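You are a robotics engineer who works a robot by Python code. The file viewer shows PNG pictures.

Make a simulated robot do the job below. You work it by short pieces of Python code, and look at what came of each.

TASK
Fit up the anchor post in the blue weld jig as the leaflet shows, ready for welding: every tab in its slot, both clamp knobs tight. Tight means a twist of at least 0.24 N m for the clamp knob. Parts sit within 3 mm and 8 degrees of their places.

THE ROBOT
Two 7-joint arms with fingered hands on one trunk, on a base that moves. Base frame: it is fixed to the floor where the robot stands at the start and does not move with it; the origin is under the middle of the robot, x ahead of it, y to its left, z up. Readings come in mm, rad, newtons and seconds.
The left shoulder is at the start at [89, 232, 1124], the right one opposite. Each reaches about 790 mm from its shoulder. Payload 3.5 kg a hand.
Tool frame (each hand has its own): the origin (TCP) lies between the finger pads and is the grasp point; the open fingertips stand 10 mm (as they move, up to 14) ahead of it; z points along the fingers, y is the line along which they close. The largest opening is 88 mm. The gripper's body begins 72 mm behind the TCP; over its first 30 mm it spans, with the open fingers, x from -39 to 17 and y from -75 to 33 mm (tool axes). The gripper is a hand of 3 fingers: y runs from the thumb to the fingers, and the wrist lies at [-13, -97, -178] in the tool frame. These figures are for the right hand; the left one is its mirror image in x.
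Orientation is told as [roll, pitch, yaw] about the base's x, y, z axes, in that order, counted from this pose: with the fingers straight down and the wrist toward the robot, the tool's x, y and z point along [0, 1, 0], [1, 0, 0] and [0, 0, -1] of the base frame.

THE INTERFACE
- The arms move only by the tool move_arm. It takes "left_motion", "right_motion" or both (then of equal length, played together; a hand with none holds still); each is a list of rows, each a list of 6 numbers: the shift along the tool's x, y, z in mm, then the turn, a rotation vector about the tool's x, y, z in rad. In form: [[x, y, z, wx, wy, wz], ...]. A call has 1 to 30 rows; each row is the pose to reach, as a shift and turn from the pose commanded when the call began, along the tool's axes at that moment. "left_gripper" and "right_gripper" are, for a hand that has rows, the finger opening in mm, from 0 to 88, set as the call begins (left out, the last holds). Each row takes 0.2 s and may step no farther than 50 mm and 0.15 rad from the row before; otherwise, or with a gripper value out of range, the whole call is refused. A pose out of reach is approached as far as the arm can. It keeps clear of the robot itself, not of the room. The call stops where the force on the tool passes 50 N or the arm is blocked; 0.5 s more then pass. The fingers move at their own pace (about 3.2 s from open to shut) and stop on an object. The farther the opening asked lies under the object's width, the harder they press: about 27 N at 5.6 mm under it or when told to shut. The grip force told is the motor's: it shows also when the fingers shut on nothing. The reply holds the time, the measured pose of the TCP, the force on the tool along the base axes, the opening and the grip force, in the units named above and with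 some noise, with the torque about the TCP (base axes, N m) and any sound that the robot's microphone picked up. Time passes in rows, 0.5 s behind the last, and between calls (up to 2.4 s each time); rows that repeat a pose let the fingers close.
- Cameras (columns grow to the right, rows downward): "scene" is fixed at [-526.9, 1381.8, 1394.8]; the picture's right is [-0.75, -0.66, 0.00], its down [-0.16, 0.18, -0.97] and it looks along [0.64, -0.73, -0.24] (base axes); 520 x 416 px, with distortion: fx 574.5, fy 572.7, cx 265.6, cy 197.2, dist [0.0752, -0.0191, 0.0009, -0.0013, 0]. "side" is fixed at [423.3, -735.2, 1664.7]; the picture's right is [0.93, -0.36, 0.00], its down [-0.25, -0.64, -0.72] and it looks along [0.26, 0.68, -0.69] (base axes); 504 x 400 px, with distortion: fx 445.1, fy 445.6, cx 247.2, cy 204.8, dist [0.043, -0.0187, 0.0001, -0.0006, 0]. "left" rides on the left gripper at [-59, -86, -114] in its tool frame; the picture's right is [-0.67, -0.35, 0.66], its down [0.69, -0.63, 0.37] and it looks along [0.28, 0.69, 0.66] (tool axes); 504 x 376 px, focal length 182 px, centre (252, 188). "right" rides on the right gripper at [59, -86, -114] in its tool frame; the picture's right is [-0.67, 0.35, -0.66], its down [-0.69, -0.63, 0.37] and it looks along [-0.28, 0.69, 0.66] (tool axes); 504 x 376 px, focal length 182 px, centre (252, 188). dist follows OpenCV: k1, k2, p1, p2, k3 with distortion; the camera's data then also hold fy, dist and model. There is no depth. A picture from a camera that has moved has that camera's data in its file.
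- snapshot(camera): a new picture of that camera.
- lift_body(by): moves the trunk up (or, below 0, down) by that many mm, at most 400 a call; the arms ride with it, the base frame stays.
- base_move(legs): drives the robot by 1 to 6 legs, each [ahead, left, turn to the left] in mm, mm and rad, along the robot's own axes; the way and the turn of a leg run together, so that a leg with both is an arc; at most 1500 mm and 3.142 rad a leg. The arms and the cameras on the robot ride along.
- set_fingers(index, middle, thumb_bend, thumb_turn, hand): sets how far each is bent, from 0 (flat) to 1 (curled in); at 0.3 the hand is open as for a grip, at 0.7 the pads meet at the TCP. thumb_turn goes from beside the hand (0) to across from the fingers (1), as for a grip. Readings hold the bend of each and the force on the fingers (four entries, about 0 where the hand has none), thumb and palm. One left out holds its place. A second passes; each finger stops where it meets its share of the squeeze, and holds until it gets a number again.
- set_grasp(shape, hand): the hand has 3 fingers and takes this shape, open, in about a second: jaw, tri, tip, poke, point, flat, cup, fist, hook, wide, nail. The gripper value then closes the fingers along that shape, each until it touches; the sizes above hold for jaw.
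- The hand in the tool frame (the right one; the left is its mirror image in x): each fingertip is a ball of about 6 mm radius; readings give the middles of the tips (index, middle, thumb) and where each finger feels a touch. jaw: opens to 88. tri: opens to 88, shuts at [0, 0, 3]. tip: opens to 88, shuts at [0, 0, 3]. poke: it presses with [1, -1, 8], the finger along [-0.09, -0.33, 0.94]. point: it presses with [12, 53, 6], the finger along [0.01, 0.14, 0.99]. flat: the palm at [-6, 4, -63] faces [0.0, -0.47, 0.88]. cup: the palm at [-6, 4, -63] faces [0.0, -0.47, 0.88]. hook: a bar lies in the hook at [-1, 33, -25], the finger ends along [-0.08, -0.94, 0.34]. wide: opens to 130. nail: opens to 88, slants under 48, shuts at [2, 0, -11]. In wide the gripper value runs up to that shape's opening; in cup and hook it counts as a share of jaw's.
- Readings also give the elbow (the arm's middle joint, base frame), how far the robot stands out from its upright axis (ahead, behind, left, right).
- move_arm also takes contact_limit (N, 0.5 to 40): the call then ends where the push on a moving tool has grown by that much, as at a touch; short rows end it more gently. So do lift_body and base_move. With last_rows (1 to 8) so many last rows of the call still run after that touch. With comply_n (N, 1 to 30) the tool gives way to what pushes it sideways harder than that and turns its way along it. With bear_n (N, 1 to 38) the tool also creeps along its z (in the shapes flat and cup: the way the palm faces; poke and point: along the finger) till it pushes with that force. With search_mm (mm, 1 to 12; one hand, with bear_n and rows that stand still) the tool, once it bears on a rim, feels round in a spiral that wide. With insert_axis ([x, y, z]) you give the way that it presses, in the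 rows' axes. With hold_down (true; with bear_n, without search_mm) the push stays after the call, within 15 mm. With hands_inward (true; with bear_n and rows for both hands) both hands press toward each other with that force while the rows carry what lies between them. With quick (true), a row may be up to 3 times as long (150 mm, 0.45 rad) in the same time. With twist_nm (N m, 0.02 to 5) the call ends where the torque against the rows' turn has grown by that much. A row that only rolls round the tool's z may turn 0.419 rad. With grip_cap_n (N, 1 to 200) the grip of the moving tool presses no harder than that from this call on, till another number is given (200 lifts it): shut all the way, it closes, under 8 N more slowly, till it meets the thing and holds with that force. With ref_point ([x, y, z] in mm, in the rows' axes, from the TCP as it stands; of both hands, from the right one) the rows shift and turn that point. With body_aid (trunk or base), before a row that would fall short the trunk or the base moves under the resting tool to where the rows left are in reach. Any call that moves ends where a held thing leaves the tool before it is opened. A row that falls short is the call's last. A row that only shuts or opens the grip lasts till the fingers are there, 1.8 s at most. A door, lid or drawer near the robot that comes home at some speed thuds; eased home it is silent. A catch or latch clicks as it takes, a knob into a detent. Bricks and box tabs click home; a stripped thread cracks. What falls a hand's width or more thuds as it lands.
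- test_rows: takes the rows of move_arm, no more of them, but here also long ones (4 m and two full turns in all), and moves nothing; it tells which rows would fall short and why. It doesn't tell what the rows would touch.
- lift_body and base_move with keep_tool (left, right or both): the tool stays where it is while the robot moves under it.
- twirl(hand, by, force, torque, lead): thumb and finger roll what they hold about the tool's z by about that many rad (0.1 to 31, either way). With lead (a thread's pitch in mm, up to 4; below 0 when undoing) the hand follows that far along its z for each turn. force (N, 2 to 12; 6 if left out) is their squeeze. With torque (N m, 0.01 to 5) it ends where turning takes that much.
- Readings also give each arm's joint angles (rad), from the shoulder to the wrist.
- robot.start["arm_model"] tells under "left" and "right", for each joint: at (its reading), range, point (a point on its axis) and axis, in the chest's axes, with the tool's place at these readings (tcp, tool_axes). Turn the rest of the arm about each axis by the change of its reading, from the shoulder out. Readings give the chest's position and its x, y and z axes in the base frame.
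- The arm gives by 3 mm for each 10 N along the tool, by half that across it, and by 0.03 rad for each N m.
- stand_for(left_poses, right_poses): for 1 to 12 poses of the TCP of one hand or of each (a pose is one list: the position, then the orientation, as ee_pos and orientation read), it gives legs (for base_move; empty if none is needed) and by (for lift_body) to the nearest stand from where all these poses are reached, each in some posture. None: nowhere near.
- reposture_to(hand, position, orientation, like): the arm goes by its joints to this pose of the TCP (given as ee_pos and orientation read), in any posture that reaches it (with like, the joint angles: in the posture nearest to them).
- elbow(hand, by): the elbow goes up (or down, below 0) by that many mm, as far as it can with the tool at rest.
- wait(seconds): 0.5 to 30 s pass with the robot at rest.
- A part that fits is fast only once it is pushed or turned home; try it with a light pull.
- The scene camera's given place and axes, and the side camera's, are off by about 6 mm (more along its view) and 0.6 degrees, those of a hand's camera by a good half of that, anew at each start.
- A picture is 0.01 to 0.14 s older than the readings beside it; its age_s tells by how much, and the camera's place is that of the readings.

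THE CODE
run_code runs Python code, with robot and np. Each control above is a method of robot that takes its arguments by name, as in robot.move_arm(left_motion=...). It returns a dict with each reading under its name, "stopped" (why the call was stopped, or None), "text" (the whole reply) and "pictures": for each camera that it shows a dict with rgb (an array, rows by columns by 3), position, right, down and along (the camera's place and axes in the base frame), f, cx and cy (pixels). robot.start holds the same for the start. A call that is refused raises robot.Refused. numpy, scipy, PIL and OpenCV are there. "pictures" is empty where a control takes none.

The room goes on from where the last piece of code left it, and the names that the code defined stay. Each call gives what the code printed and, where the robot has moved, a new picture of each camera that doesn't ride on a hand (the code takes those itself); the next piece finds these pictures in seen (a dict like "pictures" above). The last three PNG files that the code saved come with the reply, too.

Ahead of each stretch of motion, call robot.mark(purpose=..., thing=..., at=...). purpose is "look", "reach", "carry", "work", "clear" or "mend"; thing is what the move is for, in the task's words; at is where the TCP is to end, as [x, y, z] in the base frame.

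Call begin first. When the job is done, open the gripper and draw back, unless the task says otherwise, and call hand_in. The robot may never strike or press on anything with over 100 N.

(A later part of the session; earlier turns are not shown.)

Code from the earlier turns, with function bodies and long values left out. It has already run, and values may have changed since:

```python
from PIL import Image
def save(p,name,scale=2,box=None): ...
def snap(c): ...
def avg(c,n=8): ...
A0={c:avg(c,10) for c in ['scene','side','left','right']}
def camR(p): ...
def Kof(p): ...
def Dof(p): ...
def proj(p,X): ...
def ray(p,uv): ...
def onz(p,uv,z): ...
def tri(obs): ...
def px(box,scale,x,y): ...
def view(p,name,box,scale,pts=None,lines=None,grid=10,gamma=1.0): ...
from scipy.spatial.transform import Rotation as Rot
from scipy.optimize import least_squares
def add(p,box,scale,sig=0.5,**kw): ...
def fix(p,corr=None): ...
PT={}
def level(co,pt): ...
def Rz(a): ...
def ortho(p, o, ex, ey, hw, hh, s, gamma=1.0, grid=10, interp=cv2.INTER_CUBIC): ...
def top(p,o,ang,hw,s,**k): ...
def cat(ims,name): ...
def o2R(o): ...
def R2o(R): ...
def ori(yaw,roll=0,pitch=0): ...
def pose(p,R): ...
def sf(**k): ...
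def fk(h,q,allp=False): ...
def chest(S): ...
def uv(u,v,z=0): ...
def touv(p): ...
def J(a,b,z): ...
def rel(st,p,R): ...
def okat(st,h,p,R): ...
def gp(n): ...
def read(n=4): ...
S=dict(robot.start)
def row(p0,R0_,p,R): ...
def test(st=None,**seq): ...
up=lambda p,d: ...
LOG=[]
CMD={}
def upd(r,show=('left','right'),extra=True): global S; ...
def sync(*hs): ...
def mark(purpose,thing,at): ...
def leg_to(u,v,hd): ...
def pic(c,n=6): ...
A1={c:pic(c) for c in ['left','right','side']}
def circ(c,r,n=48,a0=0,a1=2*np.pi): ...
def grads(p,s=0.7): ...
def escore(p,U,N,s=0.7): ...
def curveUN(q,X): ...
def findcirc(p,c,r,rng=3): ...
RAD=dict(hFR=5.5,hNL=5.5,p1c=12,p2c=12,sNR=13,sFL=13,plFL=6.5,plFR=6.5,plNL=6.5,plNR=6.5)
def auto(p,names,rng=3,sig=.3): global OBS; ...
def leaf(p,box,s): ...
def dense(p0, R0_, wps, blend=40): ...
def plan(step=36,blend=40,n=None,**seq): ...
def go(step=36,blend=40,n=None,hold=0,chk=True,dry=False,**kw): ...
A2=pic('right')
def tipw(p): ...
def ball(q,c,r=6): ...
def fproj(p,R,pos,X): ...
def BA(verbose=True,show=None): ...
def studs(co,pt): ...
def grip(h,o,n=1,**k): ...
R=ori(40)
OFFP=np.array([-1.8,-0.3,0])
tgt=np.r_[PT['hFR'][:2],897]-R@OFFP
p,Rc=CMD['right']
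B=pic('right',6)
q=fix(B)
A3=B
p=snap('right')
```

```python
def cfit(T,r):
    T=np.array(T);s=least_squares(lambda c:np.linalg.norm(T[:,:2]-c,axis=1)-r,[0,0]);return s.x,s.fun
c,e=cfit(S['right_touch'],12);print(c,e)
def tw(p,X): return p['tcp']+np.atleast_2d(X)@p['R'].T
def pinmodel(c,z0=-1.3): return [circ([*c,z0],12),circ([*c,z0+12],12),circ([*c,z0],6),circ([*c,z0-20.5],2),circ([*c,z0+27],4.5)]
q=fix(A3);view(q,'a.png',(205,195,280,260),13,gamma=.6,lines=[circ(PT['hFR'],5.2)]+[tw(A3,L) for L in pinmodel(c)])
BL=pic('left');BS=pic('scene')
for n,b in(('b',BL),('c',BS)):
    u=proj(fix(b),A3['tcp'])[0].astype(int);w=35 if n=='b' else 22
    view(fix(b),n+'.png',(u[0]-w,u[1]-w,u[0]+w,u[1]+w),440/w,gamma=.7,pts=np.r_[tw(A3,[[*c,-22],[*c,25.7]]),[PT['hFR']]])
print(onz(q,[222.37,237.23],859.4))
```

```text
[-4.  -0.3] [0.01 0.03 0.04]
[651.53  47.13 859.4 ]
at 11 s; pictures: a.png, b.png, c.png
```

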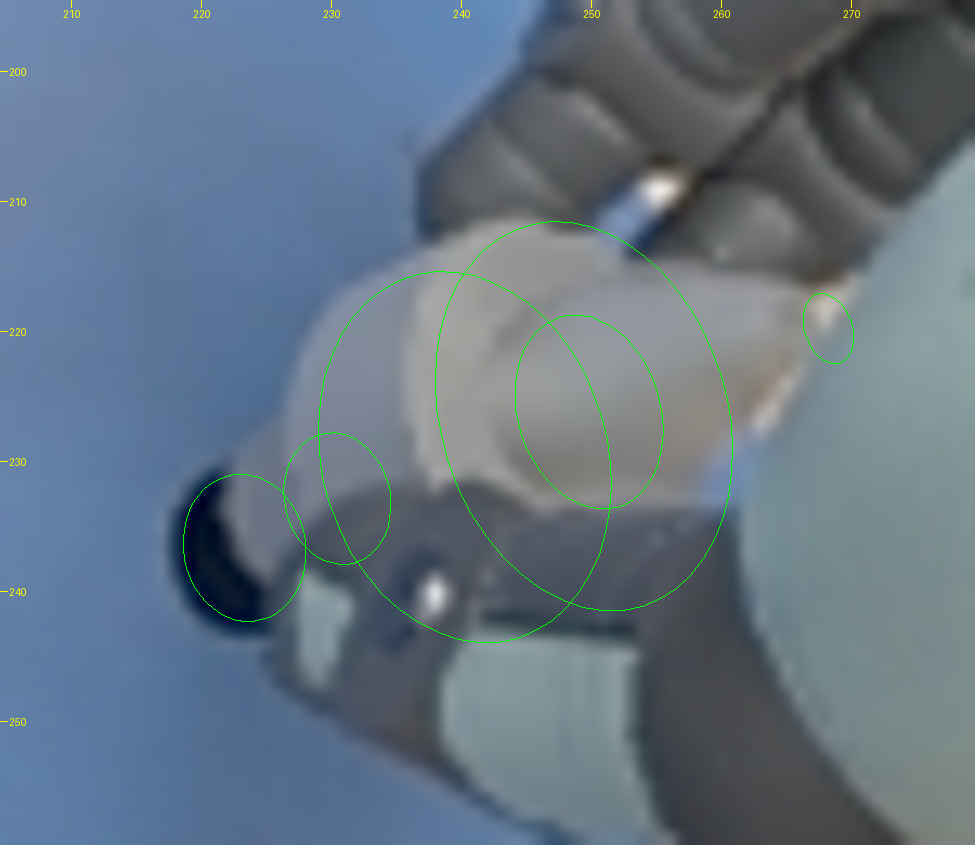

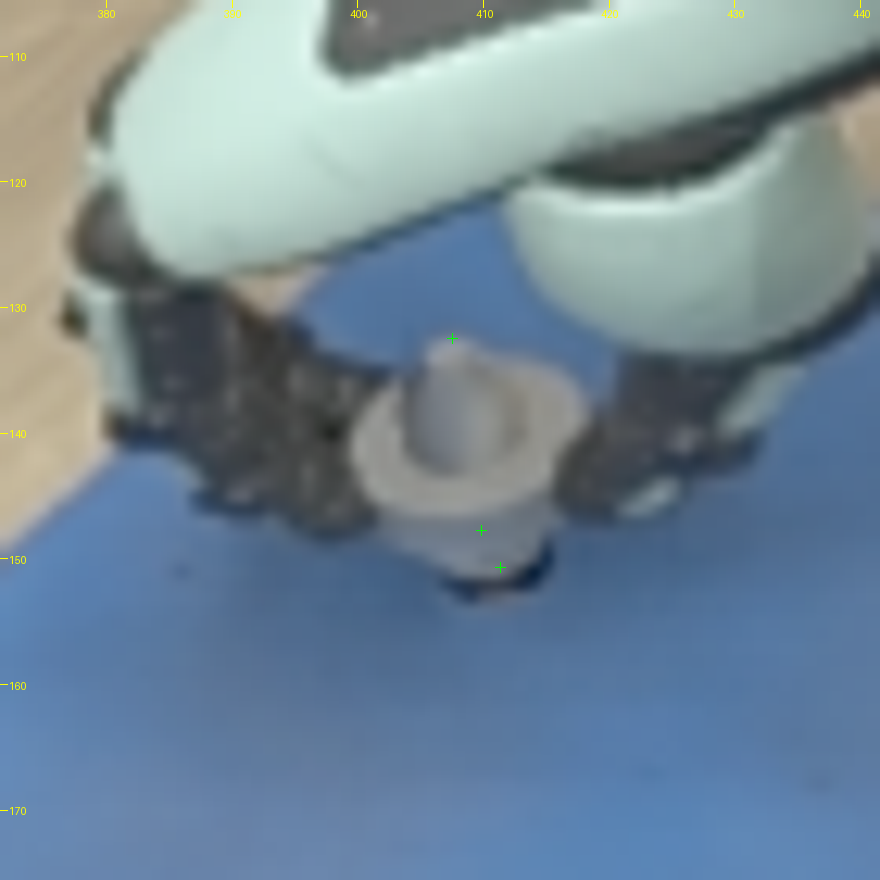

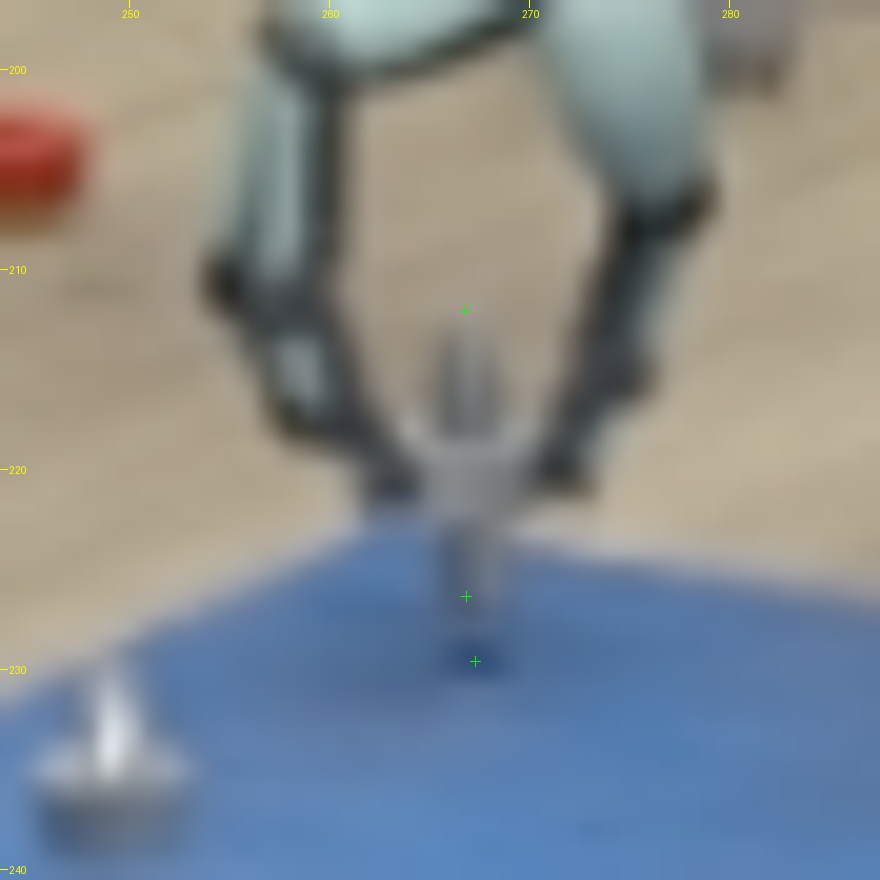

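```python
for z in (863.5,865,866.5): print(onz(q,[226.3,233.8],z))
print(findcirc(BL,tw(A3,[*c,-1.3])[0],12,3),findcirc(A3,tw(A3,[*c,-1.3])[0],12,3))
uL=findcirc(BL,tw(A3,[*c,-1.3])[0],12,3)[0];uR=findcirc(A3,tw(A3,[*c,-1.3])[0],12,3)[0]
print(tri([(fix(BL),uL),(q,uR)]),tw(A3,[*c,-1.3]))
print(tri([(fix(BL),np.array([407.3,133.7])),(q,np.array([266.,219.]))]))
print(onz(fix(BL),[410.8,150.6],859.4))
```

```text
[653.82  49.06 863.5 ]
[652.76  49.   865.  ]
[651.69  48.95 866.5 ]
(array([408.25, 140.13]), array([-0.33,  0.68]), np.float64(10.263546773402375)) (array([247.47, 225.64]), array([-2.53, -0.48]), np.float64(5.925918011445726))
(array([653.75,  49.48, 895.26]), [array([-0. ,  0.3]), array([0.6, 0.2])]) [[653.76  48.76 897.41]]
(array([652.82,  49.91, 916.88]), [array([ 0., -0.]), array([-0.1, -0. ])])
[653.52  47.88 859.4 ]
at 11 s; pictures: none, as the robot has not moved
```

```python
def mv(h,ds,Rn=None,**k):
    # rows as world shifts from the present pose
    p,Rc=CMD[h]
    r=robot.move_arm(**{h+'_motion':[row(p,Rc,p+np.array(d,float),Rc if Rn is None else Rn) for d in ds]},**k);upd(r,show=[h]);sync(h);return r
mark('carry','locating pin',[650,50,871])
r=mv('right',[[-1.4,-1.9,-1],[-1.4,-1.9,-4],[-1.4,-1.9,-9],[-1.4,-1.9,-14],[-1.4,-1.9,-19],[-1.4,-1.9,-23],[-1.4,-1.9,-26],[-1.4,-1.9,-28]],contact_limit=4)
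```

```text
t 12.1 stopped: stopped in row 5 (right hand): the force on the tool changed by as much as was asked; the commanded pose now lies on the row's line, as far along as the tool got {'right_touch': [[2.7, 10.0, 3.6], [-7.8, 10.4, 2.2], [-0.6, -11.8, 0.5]], "right joints allow a turn about the tool's z of": [6.109, -0.349], 'stopped in row 5 (right hand)': "the force on the tool changed by as much as was asked; the commanded pose now lies on the row's line, as far along as the tool got"}
  right [650.1  47.8 888.3] [-0.06  0.34 40.22] F [-0.5, 0.6, 0.9] T [-0.03, 0.0, -0.04] open 15.6 g 16.5
    tips [[5.1, 11.2, 3.6], [-9.9, 13.8, 3.2], [0.1, -15.0, 2.4]] ff [11.2, 6.1, 0.1, 0.0, 15.8, 0.0] q [1.435, 0.981, -1.229, 1.932, -2.503, 1.248, -2.587]
at 12 s; pictures: scene, side
```

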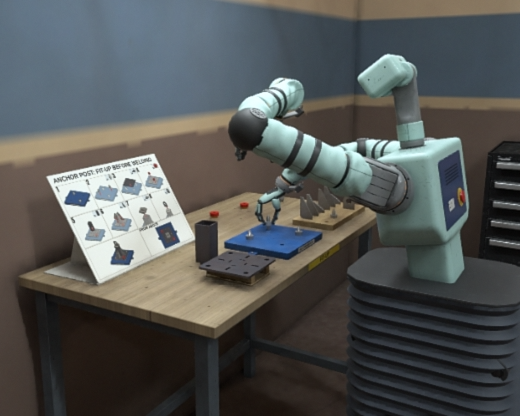

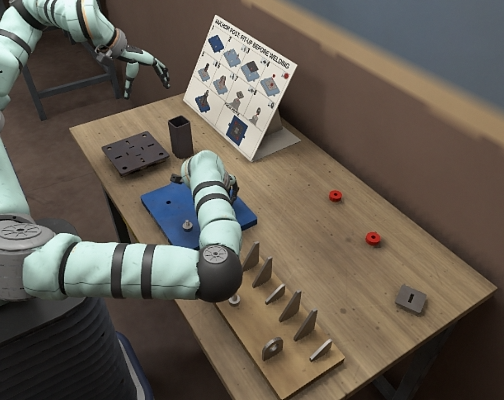

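```python
def look3(h,X,pts=None,lines=None,other=True,w=(38,30,20),gamma=.65):
    out={};ims=[]
    for cam,ww in zip((h,'left' if h=='right' else 'right','scene'),w):
        if cam!=h and cam!='scene' and not other: cam='side';ww=25
        b=pic(cam,5);out[cam]=b;f=fix(b);u=proj(f,X)[0].astype(int)
        view(f,'/tmp/v.jpg',(u[0]-ww,u[1]-ww,u[0]+ww,u[1]+ww),310/ww,gamma=gamma,pts=pts,lines=lines);ims.append(Image.open('/tmp/v.jpg').copy())
    cat(ims,'a.png');return out
B3=look3('right',S['right_ee_pos']-[0,0,10],lines=[circ(PT['hFR'],5.2)])
print(B3['right']['position']-A3['position'],S['right_ee_pos']-A3['tcp'])
print(findcirc(B3['right'],PT['sFL'],12,4),findcirc(A3,PT['sFL'],12,4))
```

```text
[-0.5 -3.6 -8.1] [-1.3 -4.2 -7.8]
(array([185.62, 116.08]), array([0.79, 0.47]), np.float64(12.270852183905804)) (array([181.23, 124.48]), array([-0.46,  0.24]), np.float64(12.13377080727012))
at 12 s; pictures: a.png
```

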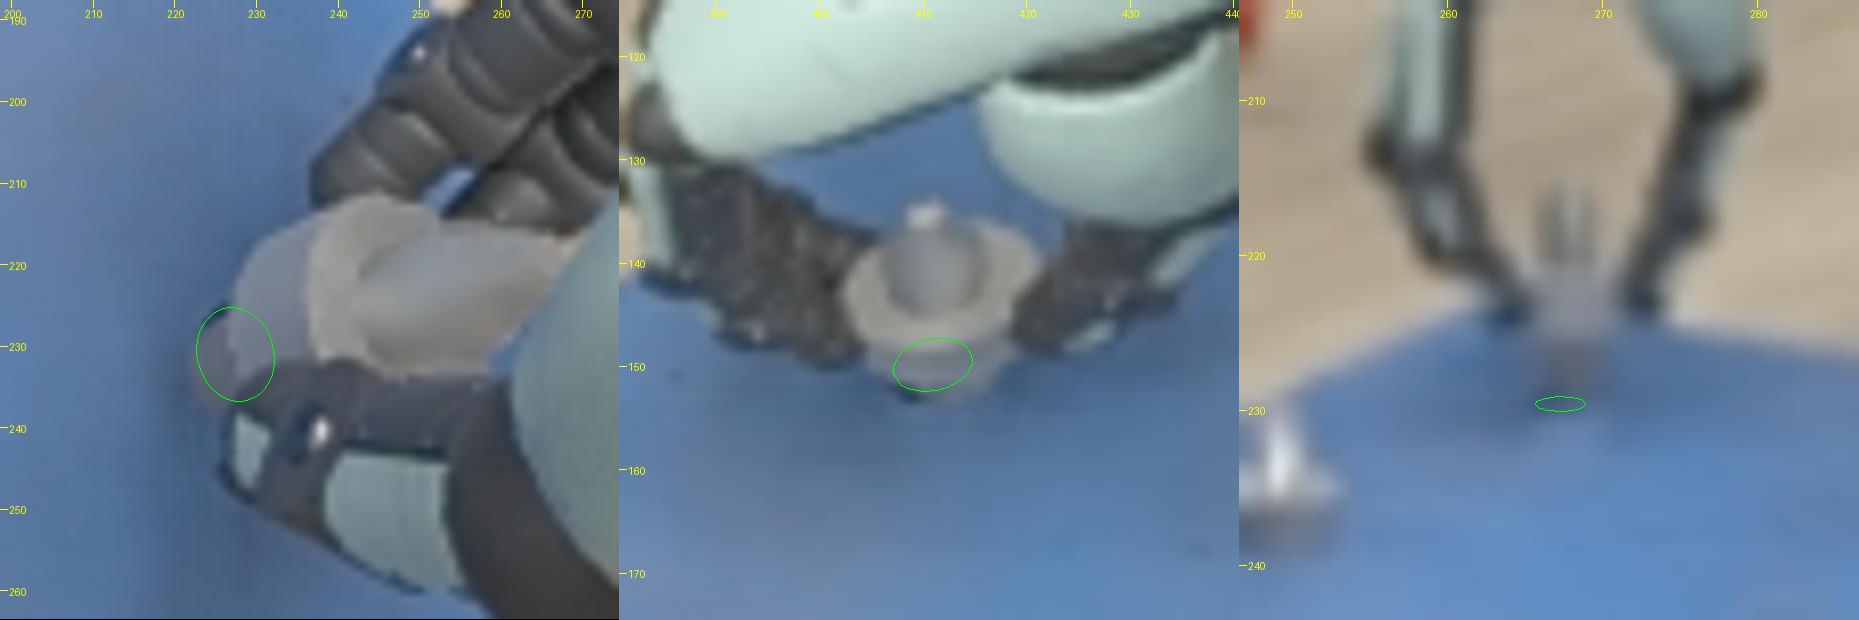

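```python
r=mv('right',[[.6,.5,0],[1.1,1.0,0],[1.6,1.5,0],[1.6,1.5,0],[1.6,1.5,0]],bear_n=3)
B3=look3('right',S['right_ee_pos']-[0,0,10],lines=[circ(PT['hFR'],5.2)])
```

```text
t 13.3 stopped: None {'left_mean force': [0.16, 0.23, 0.03], 'right_mean force': [0.09, 0.19, 0.52], 'right_touch': [[3.0, 9.7, 3.7], [-7.9, 11.3, 2.5], [-1.3, -12.4, 2.4]], "right joints allow a turn about the tool's z of": [6.109, -0.349]}
  right [652.7  49.4 886.5] [-0.06  0.34 40.22] F [0.3, 0.3, -0.1] T [-0.03, 0.01, 0.0] open 15.5 g 17.0
    tips [[5.1, 11.2, 3.6], [-9.9, 13.8, 3.2], [-1.2, -15.1, 1.9]] ff [10.9, 6.6, 0.1, 0.1, 15.4, 0.0] q [1.435, 0.974, -1.23, 1.923, -2.505, 1.246, -2.587]
at 13 s; pictures: scene, side, a.png
```

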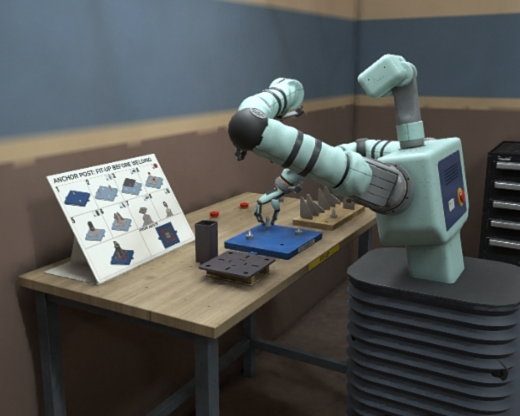

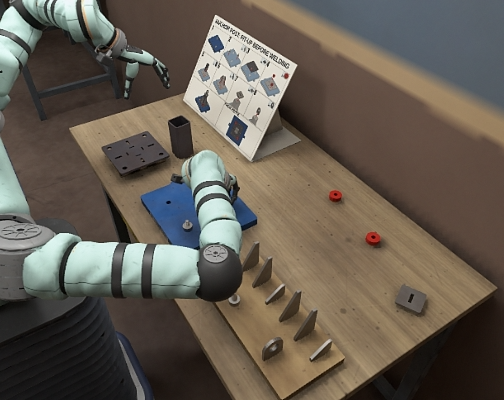

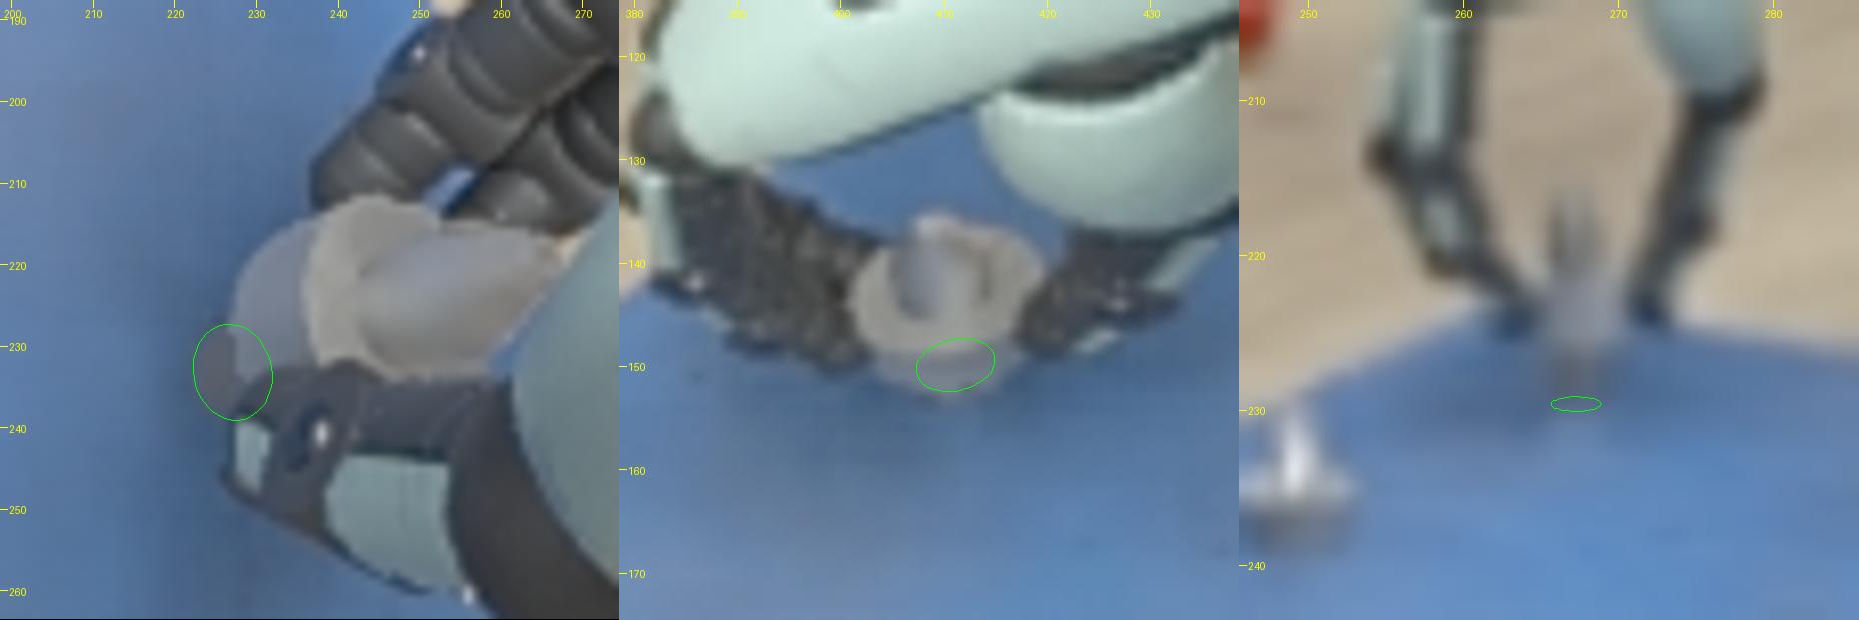

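```python
r=mv('right',[[0,0,-z] for z in (3,7,11,13.5,15.5,17,18.5)],contact_limit=7)
B3=look3('right',S['right_ee_pos']-[0,0,5],lines=[circ(PT['hFR'],12),circ(up(PT['hFR'],12),12)])
```

```text
t 15.1 stopped: None {'right_touch': [[4.2, 8.9, 4.7], [-8.0, 11.1, 3.4], [-1.5, -11.6, 2.0]], "right joints allow a turn about the tool's z of": [6.109, -0.349]}
  right [652.7  50.  870.2] [ 0.    0.   40.16] F [1.5, 0.1, 4.5] T [0.11, -0.01, 0.0] open 15.6 g 17.7
    tips [[5.1, 11.2, 3.6], [-9.9, 13.8, 3.2], [-1.2, -15.1, 1.9]] ff [14.7, 6.9, 0.0, 0.0, 15.7, 0.1] q [1.405, 0.96, -1.244, 1.911, -2.539, 1.218, -2.567]
at 15 s; pictures: scene, side, a.png
```

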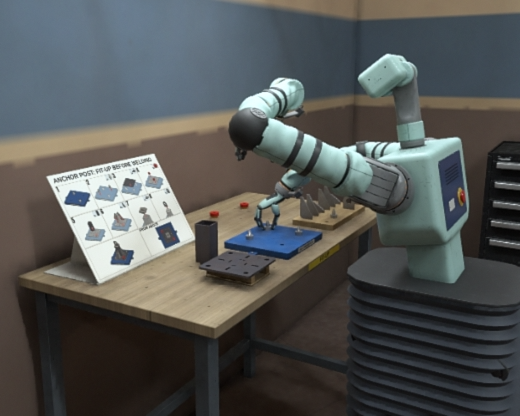

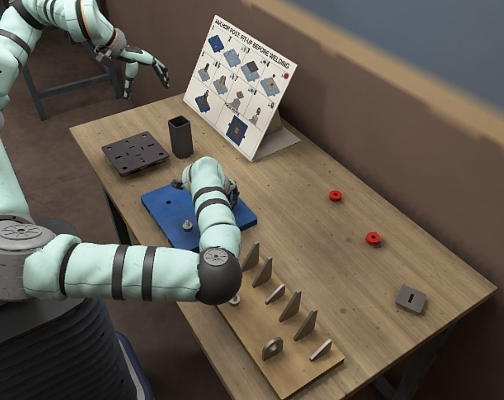

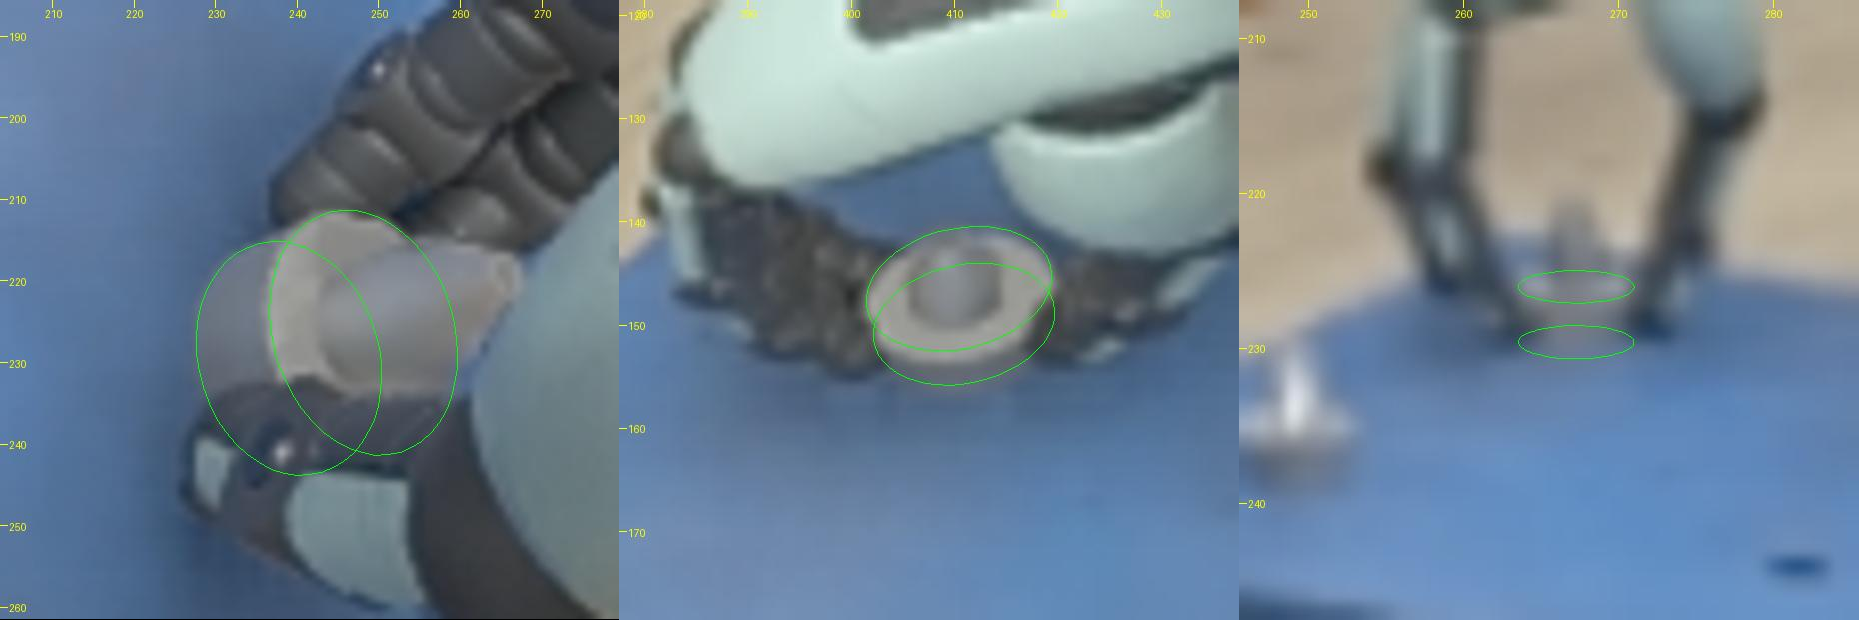

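```python
def go(step=36,blend=40,n=None,hold=0,pre=0,chk=True,dry=False,**kw):
    seq={h:kw.pop(h) for h in('left','right') if h in kw}
    pl=plan(step,blend,n,**seq)
    k={h+'_motion':[[0.]*6]*pre+[row(*CMD[h],p,R) for p,R in L+[L[-1]]*hold] for h,L in pl.items()}
    if chk or dry:
        tx=robot.test_rows(**k)['text']
        if dry or not tx.startswith('every row is in reach'):
            print(len(list(k.values())[0]),'rows',tx)
            if dry: return
            raise RuntimeError('not in reach')
    r=robot.move_arm(**k,**kw); upd(r,show=list(seq))
    for h in seq: print('   err',h,S[h+'_ee_pos']-pl[h][-1][0],np.degrees(Rot.from_matrix(S[h+'_R']@pl[h][-1][1].T).as_rotvec()))
    sync(*seq)
    return r
p,Rc=CMD['right']
mark('clear','locating pin',p)
grip('right',38);sync('right')
R=ori(35); OFFP=np.array([-2.2,-0.5,0]); tgt=np.r_[PT['p2c'][:2],869.8]-R@OFFP
mark('reach','second locating pin',tgt)
go(right=[(up(p,62),Rc),(uv(535,-240,935),R),(up(tgt,62),R),(up(tgt,20),R)],step=34,blend=30)
B=pic('right',4);print(findcirc(B,PT['p2c'],12,4))
view(fix(B),'a.png',(100,0,400,300),3,gamma=.7,lines=[circ(PT['p2c'],12),circ(up(PT['hFR'],12),12)])
```

```text
t 17.4 stopped: None {'left_mean force': [0.02, -0.09, -0.01], 'right_mean force': [0.3, -0.19, 1.31], 'right_touch': [[8.2, 26.5, 10.9], None, None], "right joints allow a turn about the tool's z of": [6.109, -0.349]}
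  right [652.6  50.4 870.5] [ 0.    0.11 40.16] F [0.0, 1.5, 2.0] T [0.07, -0.03, 0.01] open 39.8 g 0.1
    tips [[5.0, 26.8, 3.1], [-9.2, 24.8, 2.5], [0.4, -25.5, 2.2]] ff [1.6, 0.1, 0.0, 0.0, 0.0, 0.0] q [1.407, 0.96, -1.244, 1.911, -2.536, 1.22, -2.567]
t 20.5 stopped: None {"right joints allow a turn about the tool's z of": [6.283, 0.0]}
  right [ 579.  -214.1  888.8] [-0.06  0.   35.07] F [-0.4, -0.2, -0.8] T [0.01, -0.02, 0.01] open 39.1 g 0.1
    tips [[4.6, 24.9, 4.0], [-9.2, 24.8, 2.5], [0.4, -25.5, 2.2]] ff [0.0, 0.0, 0.0, 0.0, 0.0, 0.0] q [1.049, 1.93, -1.194, 2.342, -2.091, 0.6, -2.702]
   err right [-0.83  0.88 -1.  ] [-0.05 -0.03  0.07]
(array([236.6 , 230.21]), array([0.21, 0.76]), np.float64(6.245314913064878))
at 20 s; pictures: scene, side, a.png
```

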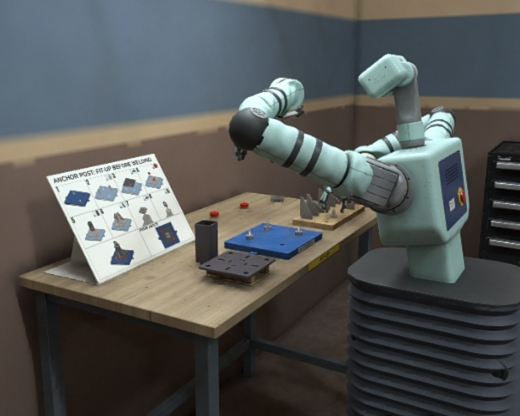

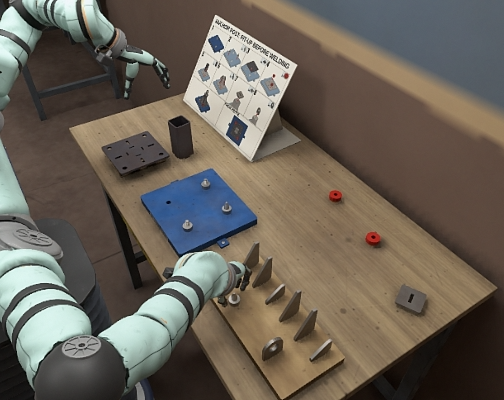

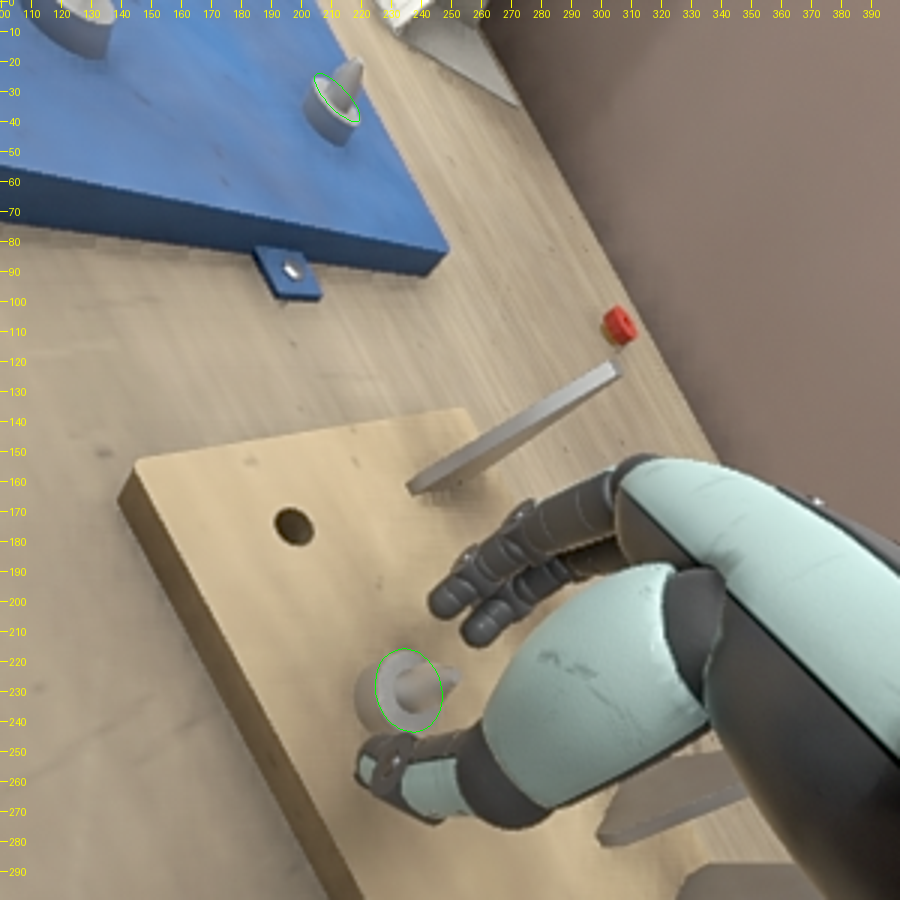

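```python
A4=B
tgt=np.r_[PT['p2c'][:2]+[-.3,-.4],870.3]-R@np.array([-2.6,-.3,0])
go(right=[(tgt,R)],n=3,right_gripper=32)
grip('right',12,grip_cap_n=18);sync('right')
print(cfit(S['right_touch'],12))
```

```text
t 21.6 stopped: None {'right_touch': [[8.3, 22.4, 9.6], None, None], "right joints allow a turn about the tool's z of": [0.873, 0.0]}
  right [ 579.7 -215.9  870.1] [-0.06  0.   35.07] F [-0.3, -0.4, 0.0] T [0.02, 0.0, 0.02] open 32.9 g 0.0
    tips [[5.1, 21.9, 2.1], [-9.4, 22.3, 3.3], [0.2, -21.7, 2.0]] ff [0.4, 0.0, 0.1, 0.0, 0.0, 0.0] q [1.011, 1.894, -1.213, 2.323, -2.18, 0.572, -2.637]
   err right [ 0.56 -0.73 -0.2 ] [-0.05 -0.03  0.07]
t 23.2 stopped: None {'left_mean force': [0.12, 0.1, -0.1], 'right_mean force': [0.15, 0.2, 0.02], 'right_touch': [[4.0, 11.1, 2.1], [-8.9, 13.1, 2.2], [0.1, -9.1, 0.4]], "right joints allow a turn about the tool's z of": [0.873, 0.0]}
  right [ 579.6 -216.2  870.3] [-0.06  0.   35.07] F [0.4, 0.5, -0.2] T [-0.03, -0.03, 0.01] open 19.8 g 18.3
    tips [[5.8, 13.7, 2.0], [-9.8, 15.7, 3.1], [0.3, -13.3, 1.1]] ff [8.4, 6.2, 0.0, 0.0, 14.7, 0.1] q [1.011, 1.897, -1.213, 2.325, -2.178, 0.571, -2.637]
(array([-4.  ,  2.16]), array([-0.  , -0.01, -0.02]))
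at 23 s; pictures: scene, side
```

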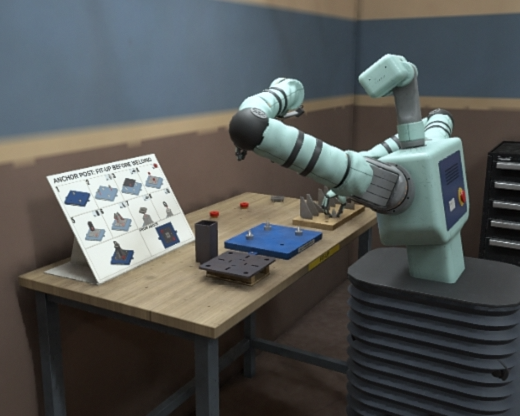

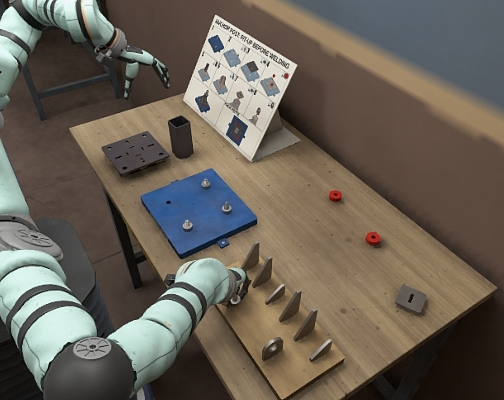

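```python
p,Rc=CMD['right'];R=ori(55); tgt=np.r_[PT['hNL'][:2],895]-R@np.array([-3,1.2,0])
mark('carry','second locating pin',np.r_[tgt[:2],871])
go(right=[(up(p,64),Rc),(up(tgt,40),R),(tgt,R)],step=32,blend=26,hold=1)
c,e=cfit(S['right_touch'],12);print(c,e)
X=S['right_ee_pos']+S['right_R']@np.r_[c,0]
B3=look3('right',S['right_ee_pos']-[0,0,15],lines=[circ(PT['hNL'],5.2),circ(up(X,1.7),12),circ(up(X,-28.3),5)]);print(X,PT['hNL'])
```

```text
t 27.6 stopped: None {'right_touch': [[4.4, 10.6, 2.8], [-8.4, 12.9, 3.2], [-1.8, -9.0, 2.9]], "right joints allow a turn about the tool's z of": [5.934, -0.524]}
  right [517.3 133.8 894.3] [ 0.06  0.06 54.95] F [0.3, 0.4, -0.9] T [0.0, -0.01, -0.03] open 17.5 g 17.9
    tips [[5.6, 13.9, 3.3], [-9.5, 16.5, 3.0], [-0.2, -12.9, 2.0]] ff [7.7, 6.4, 0.1, 0.0, 14.2, 0.0] q [1.538, 0.756, -1.302, 2.159, -2.649, 1.401, -2.449]
   err right [-0.05 -0.39 -0.7 ] [-0.01  0.08 -0.05]
[-4.05  2.24] [-0.11 -0.49 -0.54]
[521.9  133.3  894.29] [520.5  133.46 859.43]
at 28 s; pictures: scene, side, a.png
```

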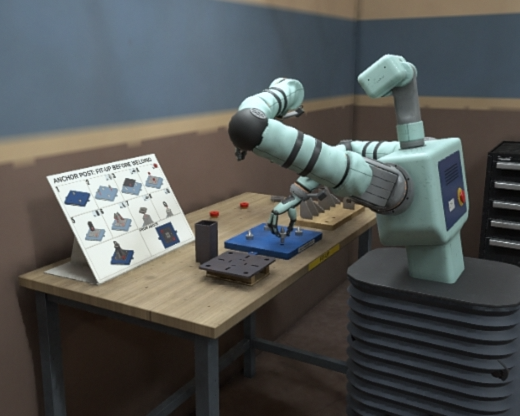

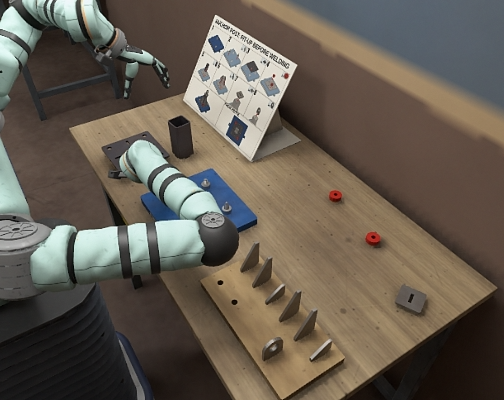

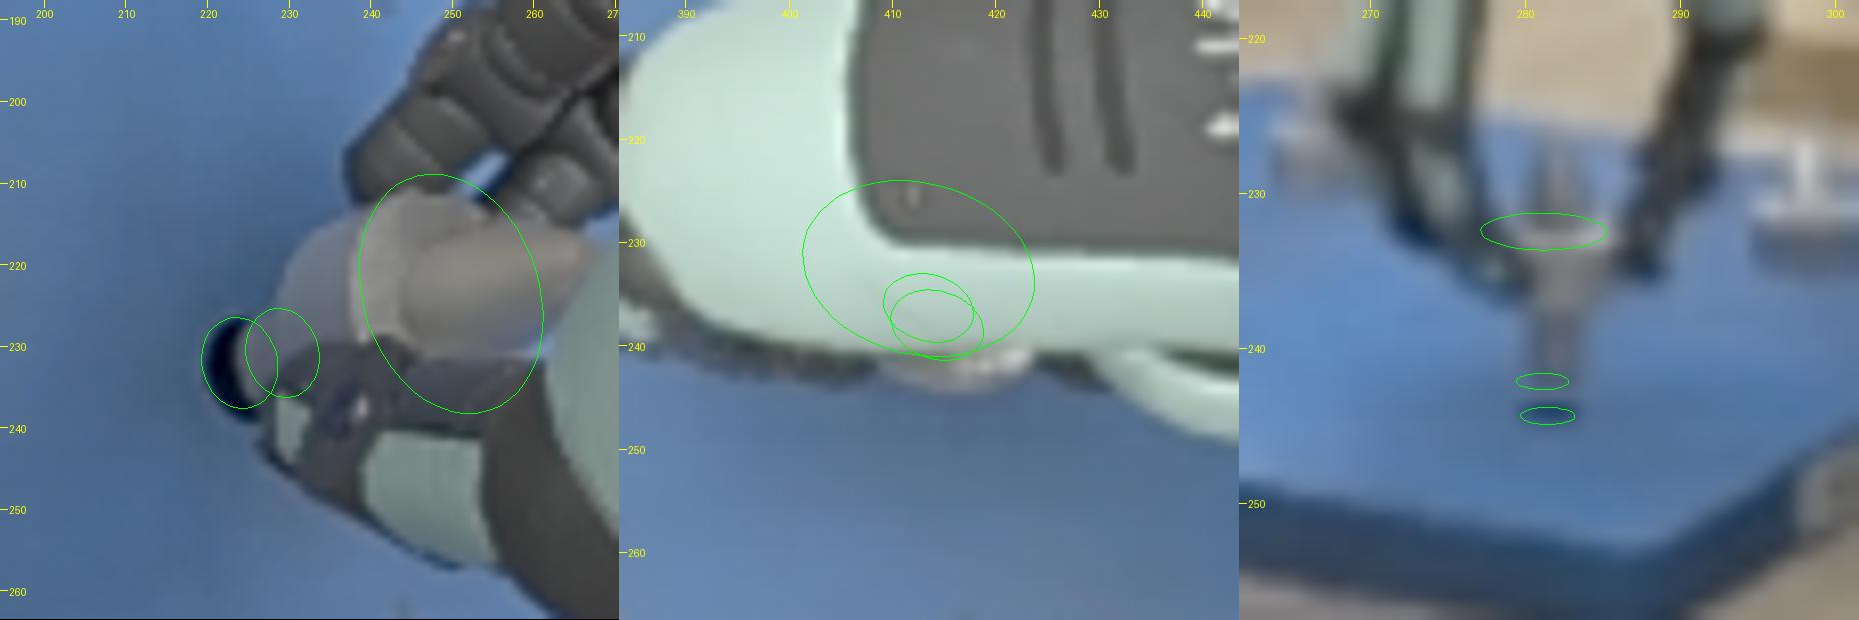

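```python
A5=B3['right']
r=mv('right',[[.4,.8,-z] for z in (2,4,6,8,11,15,19,22,24,25.5)],contact_limit=5)
B3=look3('right',S['right_ee_pos']-[0,0,5],lines=[circ(PT['hNL'],12),circ(up(PT['hNL'],12),12)])
```

```text
t 29.8 stopped: None {'right_touch': [[3.0, 11.8, 3.5], [-8.1, 13.0, 3.6], [1.4, -8.9, 0.9]], "right joints allow a turn about the tool's z of": [5.934, -0.524]}
  right [517.8 134.  869.1] [ 0.06 -0.06 54.95] F [0.0, 0.8, 3.3] T [0.0, 0.01, -0.04] open 18.6 g 18.2
    tips [[4.0, 14.5, 2.6], [-9.5, 16.5, 3.0], [2.3, -12.9, 1.4]] ff [11.1, 8.3, 0.1, 0.0, 16.3, 0.0] q [1.48, 0.733, -1.326, 2.135, -2.714, 1.379, -2.445]
at 30 s; pictures: scene, side, a.png
```

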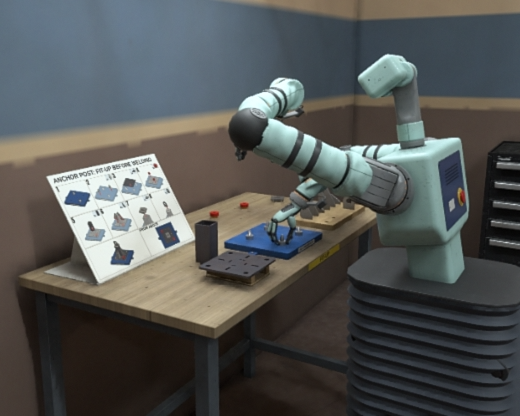

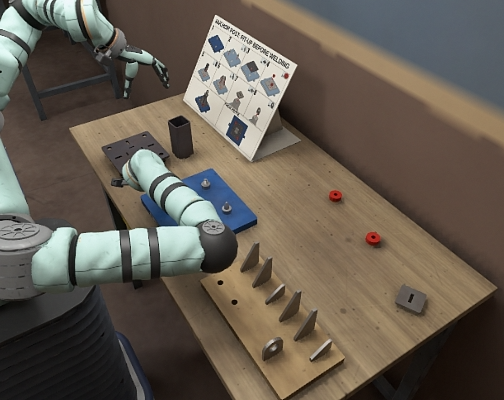

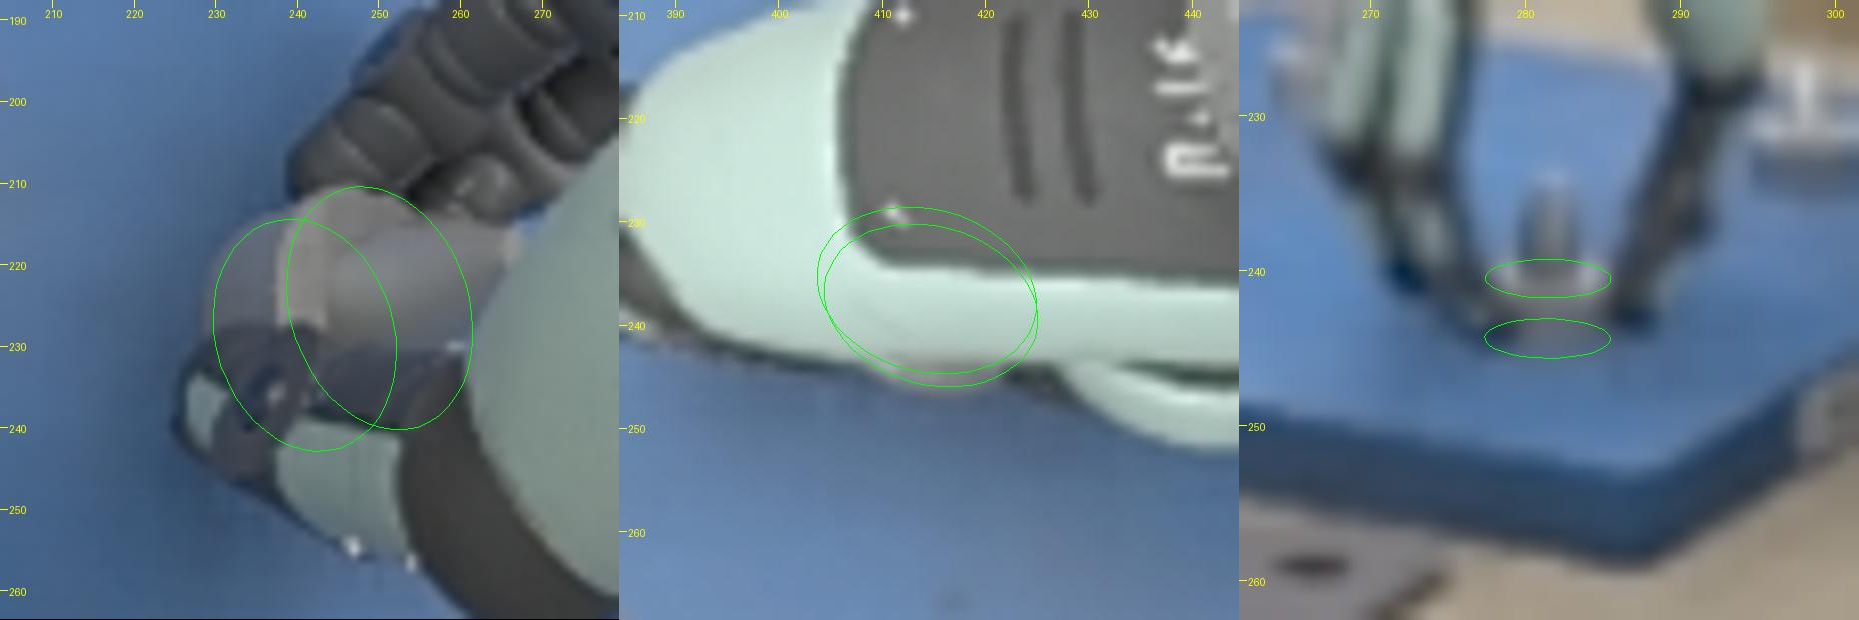

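```python
F0={c:fix(A0[c]) for c in A0}
PLC=np.mean([PT[n] for n in ['plFL','plFR','plNL','plNR']],0)
d=PT['plFL']+PT['plFR']-PT['plNL']-PT['plNR']+Rz(-np.pi/2)@(PT['plFL']+PT['plNL']-PT['plFR']-PT['plNR']);PA=np.arctan2(d[1],d[0]);PEX,PEY=Rz(PA).T[:2];print(PLC,np.degrees(PA))
for u in [(730,822),(925,695),(235,728)]: print(Rz(-PA)@(onz(F0['scene'],px((185,210),11,*u),840)-PLC))
p,Rc=CMD['right']
mark('clear','second locating pin',up(p,2))
r=mv('right',[[0,0,.5],[0,0,1],[0,0,1.5],[0,0,2]],right_gripper=36)
RR=ori(np.degrees(PA)-3.5,18);RL=ori(np.degrees(PA)+3.5,-18)
pR=np.r_[(PLC-96*PEY)[:2],900];pL=np.r_[(PLC+96*PEY)[:2],900]
p,Rc=CMD['right']
SEQ=dict(right=[(up(p,55),Rc),(up(pR,35),ori(20,12)),(pR,RR)],left=[(up(pL,170),ori(15,-8)),(pL,RL)])
pl=plan(step=30,blend=60,**SEQ)
for a,b in zip(pl['left'],pl['right']): print(a[0],b[0])
go(step=30,blend=60,dry=True,**SEQ)
```

```text
[477.38 362.78 876.13] 14.147226013160603
[-61.53  39.09 -36.13]
[-64.19 -53.32 -36.13]
[ 71.66  41.93 -36.13]
t 31.9 stopped: None {"right joints allow a turn about the tool's z of": [5.934, -0.524]}
  right [518.3 134.  869.5] [ 0.06  0.06 54.95] F [-0.6, -0.1, -0.4] T [0.02, 0.02, -0.01] open 33.9 g 0.0
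    tips [[4.9, 23.6, 2.7], [-9.2, 23.8, 2.6], [0.1, -25.7, 3.6]] ff [0.0, 0.0, 0.0, 0.0, 0.0, 0.0] q [1.484, 0.733, -1.326, 2.135, -2.71, 1.379, -2.445]
[ 525.22  243.28 1128.38] [518.3  134.   876.94]
[ 517.74  265.58 1122.26] [518.3  134.   895.02]
[ 508.94  291.81 1115.05] [517.99 136.38 913.09]
[ 500.15  318.04 1107.85] [516.95 144.51 923.42]
[ 491.35  344.28 1100.64] [515.2  158.12 926.37]
[ 482.55  370.51 1093.44] [513.28 173.07 927.52]
[ 473.75  396.74 1086.24] [511.35 188.01 928.68]
[ 465.7   420.74 1077.22] [509.43 202.96 929.84]
[ 459.72  438.57 1063.16] [507.51 217.9  930.99]
[ 455.84  450.15 1044.01] [505.59 232.85 932.15]
[ 454.05  455.48 1019.76] [503.66 247.79 933.31]
[453.92 455.87 991.49] [502.03 260.51 932.38]
[453.92 455.87 962.9 ] [501.09 267.8  926.39]
[453.92 455.87 934.31] [500.85 269.69 915.36]
[453.92 455.87 910.01] [500.85 269.69 904.48]
[453.92 455.87 900.  ] [500.85 269.69 900.  ]
16 rows every row is in reach
left fingertips at the last pose, as now bent (base frame): [[502.0, 466.0, 901.0], [499.0, 479.0, 896.0], [406.0, 441.0, 900.0]]
right fingertips at the last pose, as now bent (base frame): [[522.0, 280.0, 899.0], [525.0, 267.0, 894.0], [474.0, 266.0, 897.0]]
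at 32 s; pictures: scene, side
```

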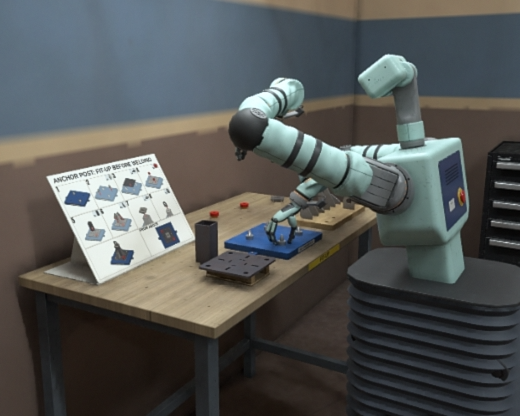

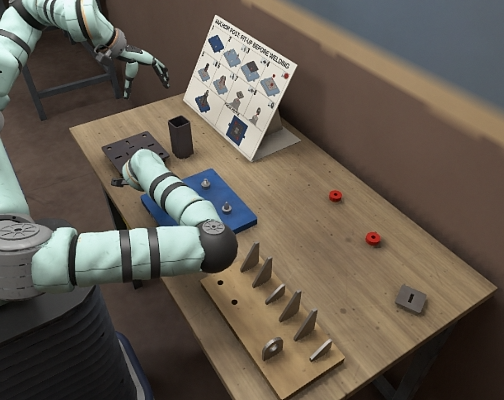

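```python
mark('reach','base plate',np.r_[(PLC-85*PEY)[:2],870])
go(step=30,blend=60,left_gripper=70,right_gripper=70,**SEQ)
A6={c:pic(c) for c in('left','right')}
def sq(c,a,hx,hy=None):
    hy=hy or hx;return np.array([np.array(c)+Rz(a)@[x*hx,y*hy,0] for x,y in[(1,1),(1,-1),(-1,-1),(-1,1),(1,1)]])
L=[circ(PT[n],6.5) for n in ['plFL','plFR','plNL','plNR']]+[sq(PLC,PA,75)]
view(fix(A6['left']),'a.png',(0,0,504,376),3,lines=L,grid=20,gamma=.8)
view(fix(A6['right']),'b.png',(0,0,504,376),3,lines=L,grid=20,gamma=.8)
leaf(A6['left'],(0,0,1,1),3).save('c.png')
```

```text
t 36.2 stopped: None {"left joints allow a turn about the tool's z of": [0.0, -1.396], "right joints allow a turn about the tool's z of": [1.396, -2.967]}
  left [454.  456.4 903.3] [-17.82   0.17  17.53] F [0.6, -0.3, -0.4] T [0.01, 0.0, 0.0] open 71.0 g 0.2
    tips [[-5.3, 40.8, 4.1], [9.2, 41.1, 3.3], [-0.8, -42.1, 3.1]] ff [0.1, 0.0, 0.1, 0.0, 0.1, 0.1] q [1.234, 2.005, -1.428, 2.295, 1.281, -0.497, 1.279]
  right [501.  270.9 901.3] [18.11  0.06 10.83] F [0.5, -0.5, 0.6] T [0.01, 0.0, -0.02] open 70.9 g 0.1
    tips [[4.6, 39.8, 3.7], [-8.8, 41.5, 2.8], [-1.0, -42.7, 3.7]] ff [0.0, 0.1, 0.0, 0.0, 0.1, 0.0] q [1.962, 0.297, -1.609, 1.785, -2.637, 1.466, -1.318]
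   err left [0.08 0.53 3.3 ] [ 0.12  0.22 -0.11]
   err right [0.15 1.21 1.3 ] [0.09 0.08 0.18]
at 36 s; pictures: scene, side, a.png, b.png, c.png
```

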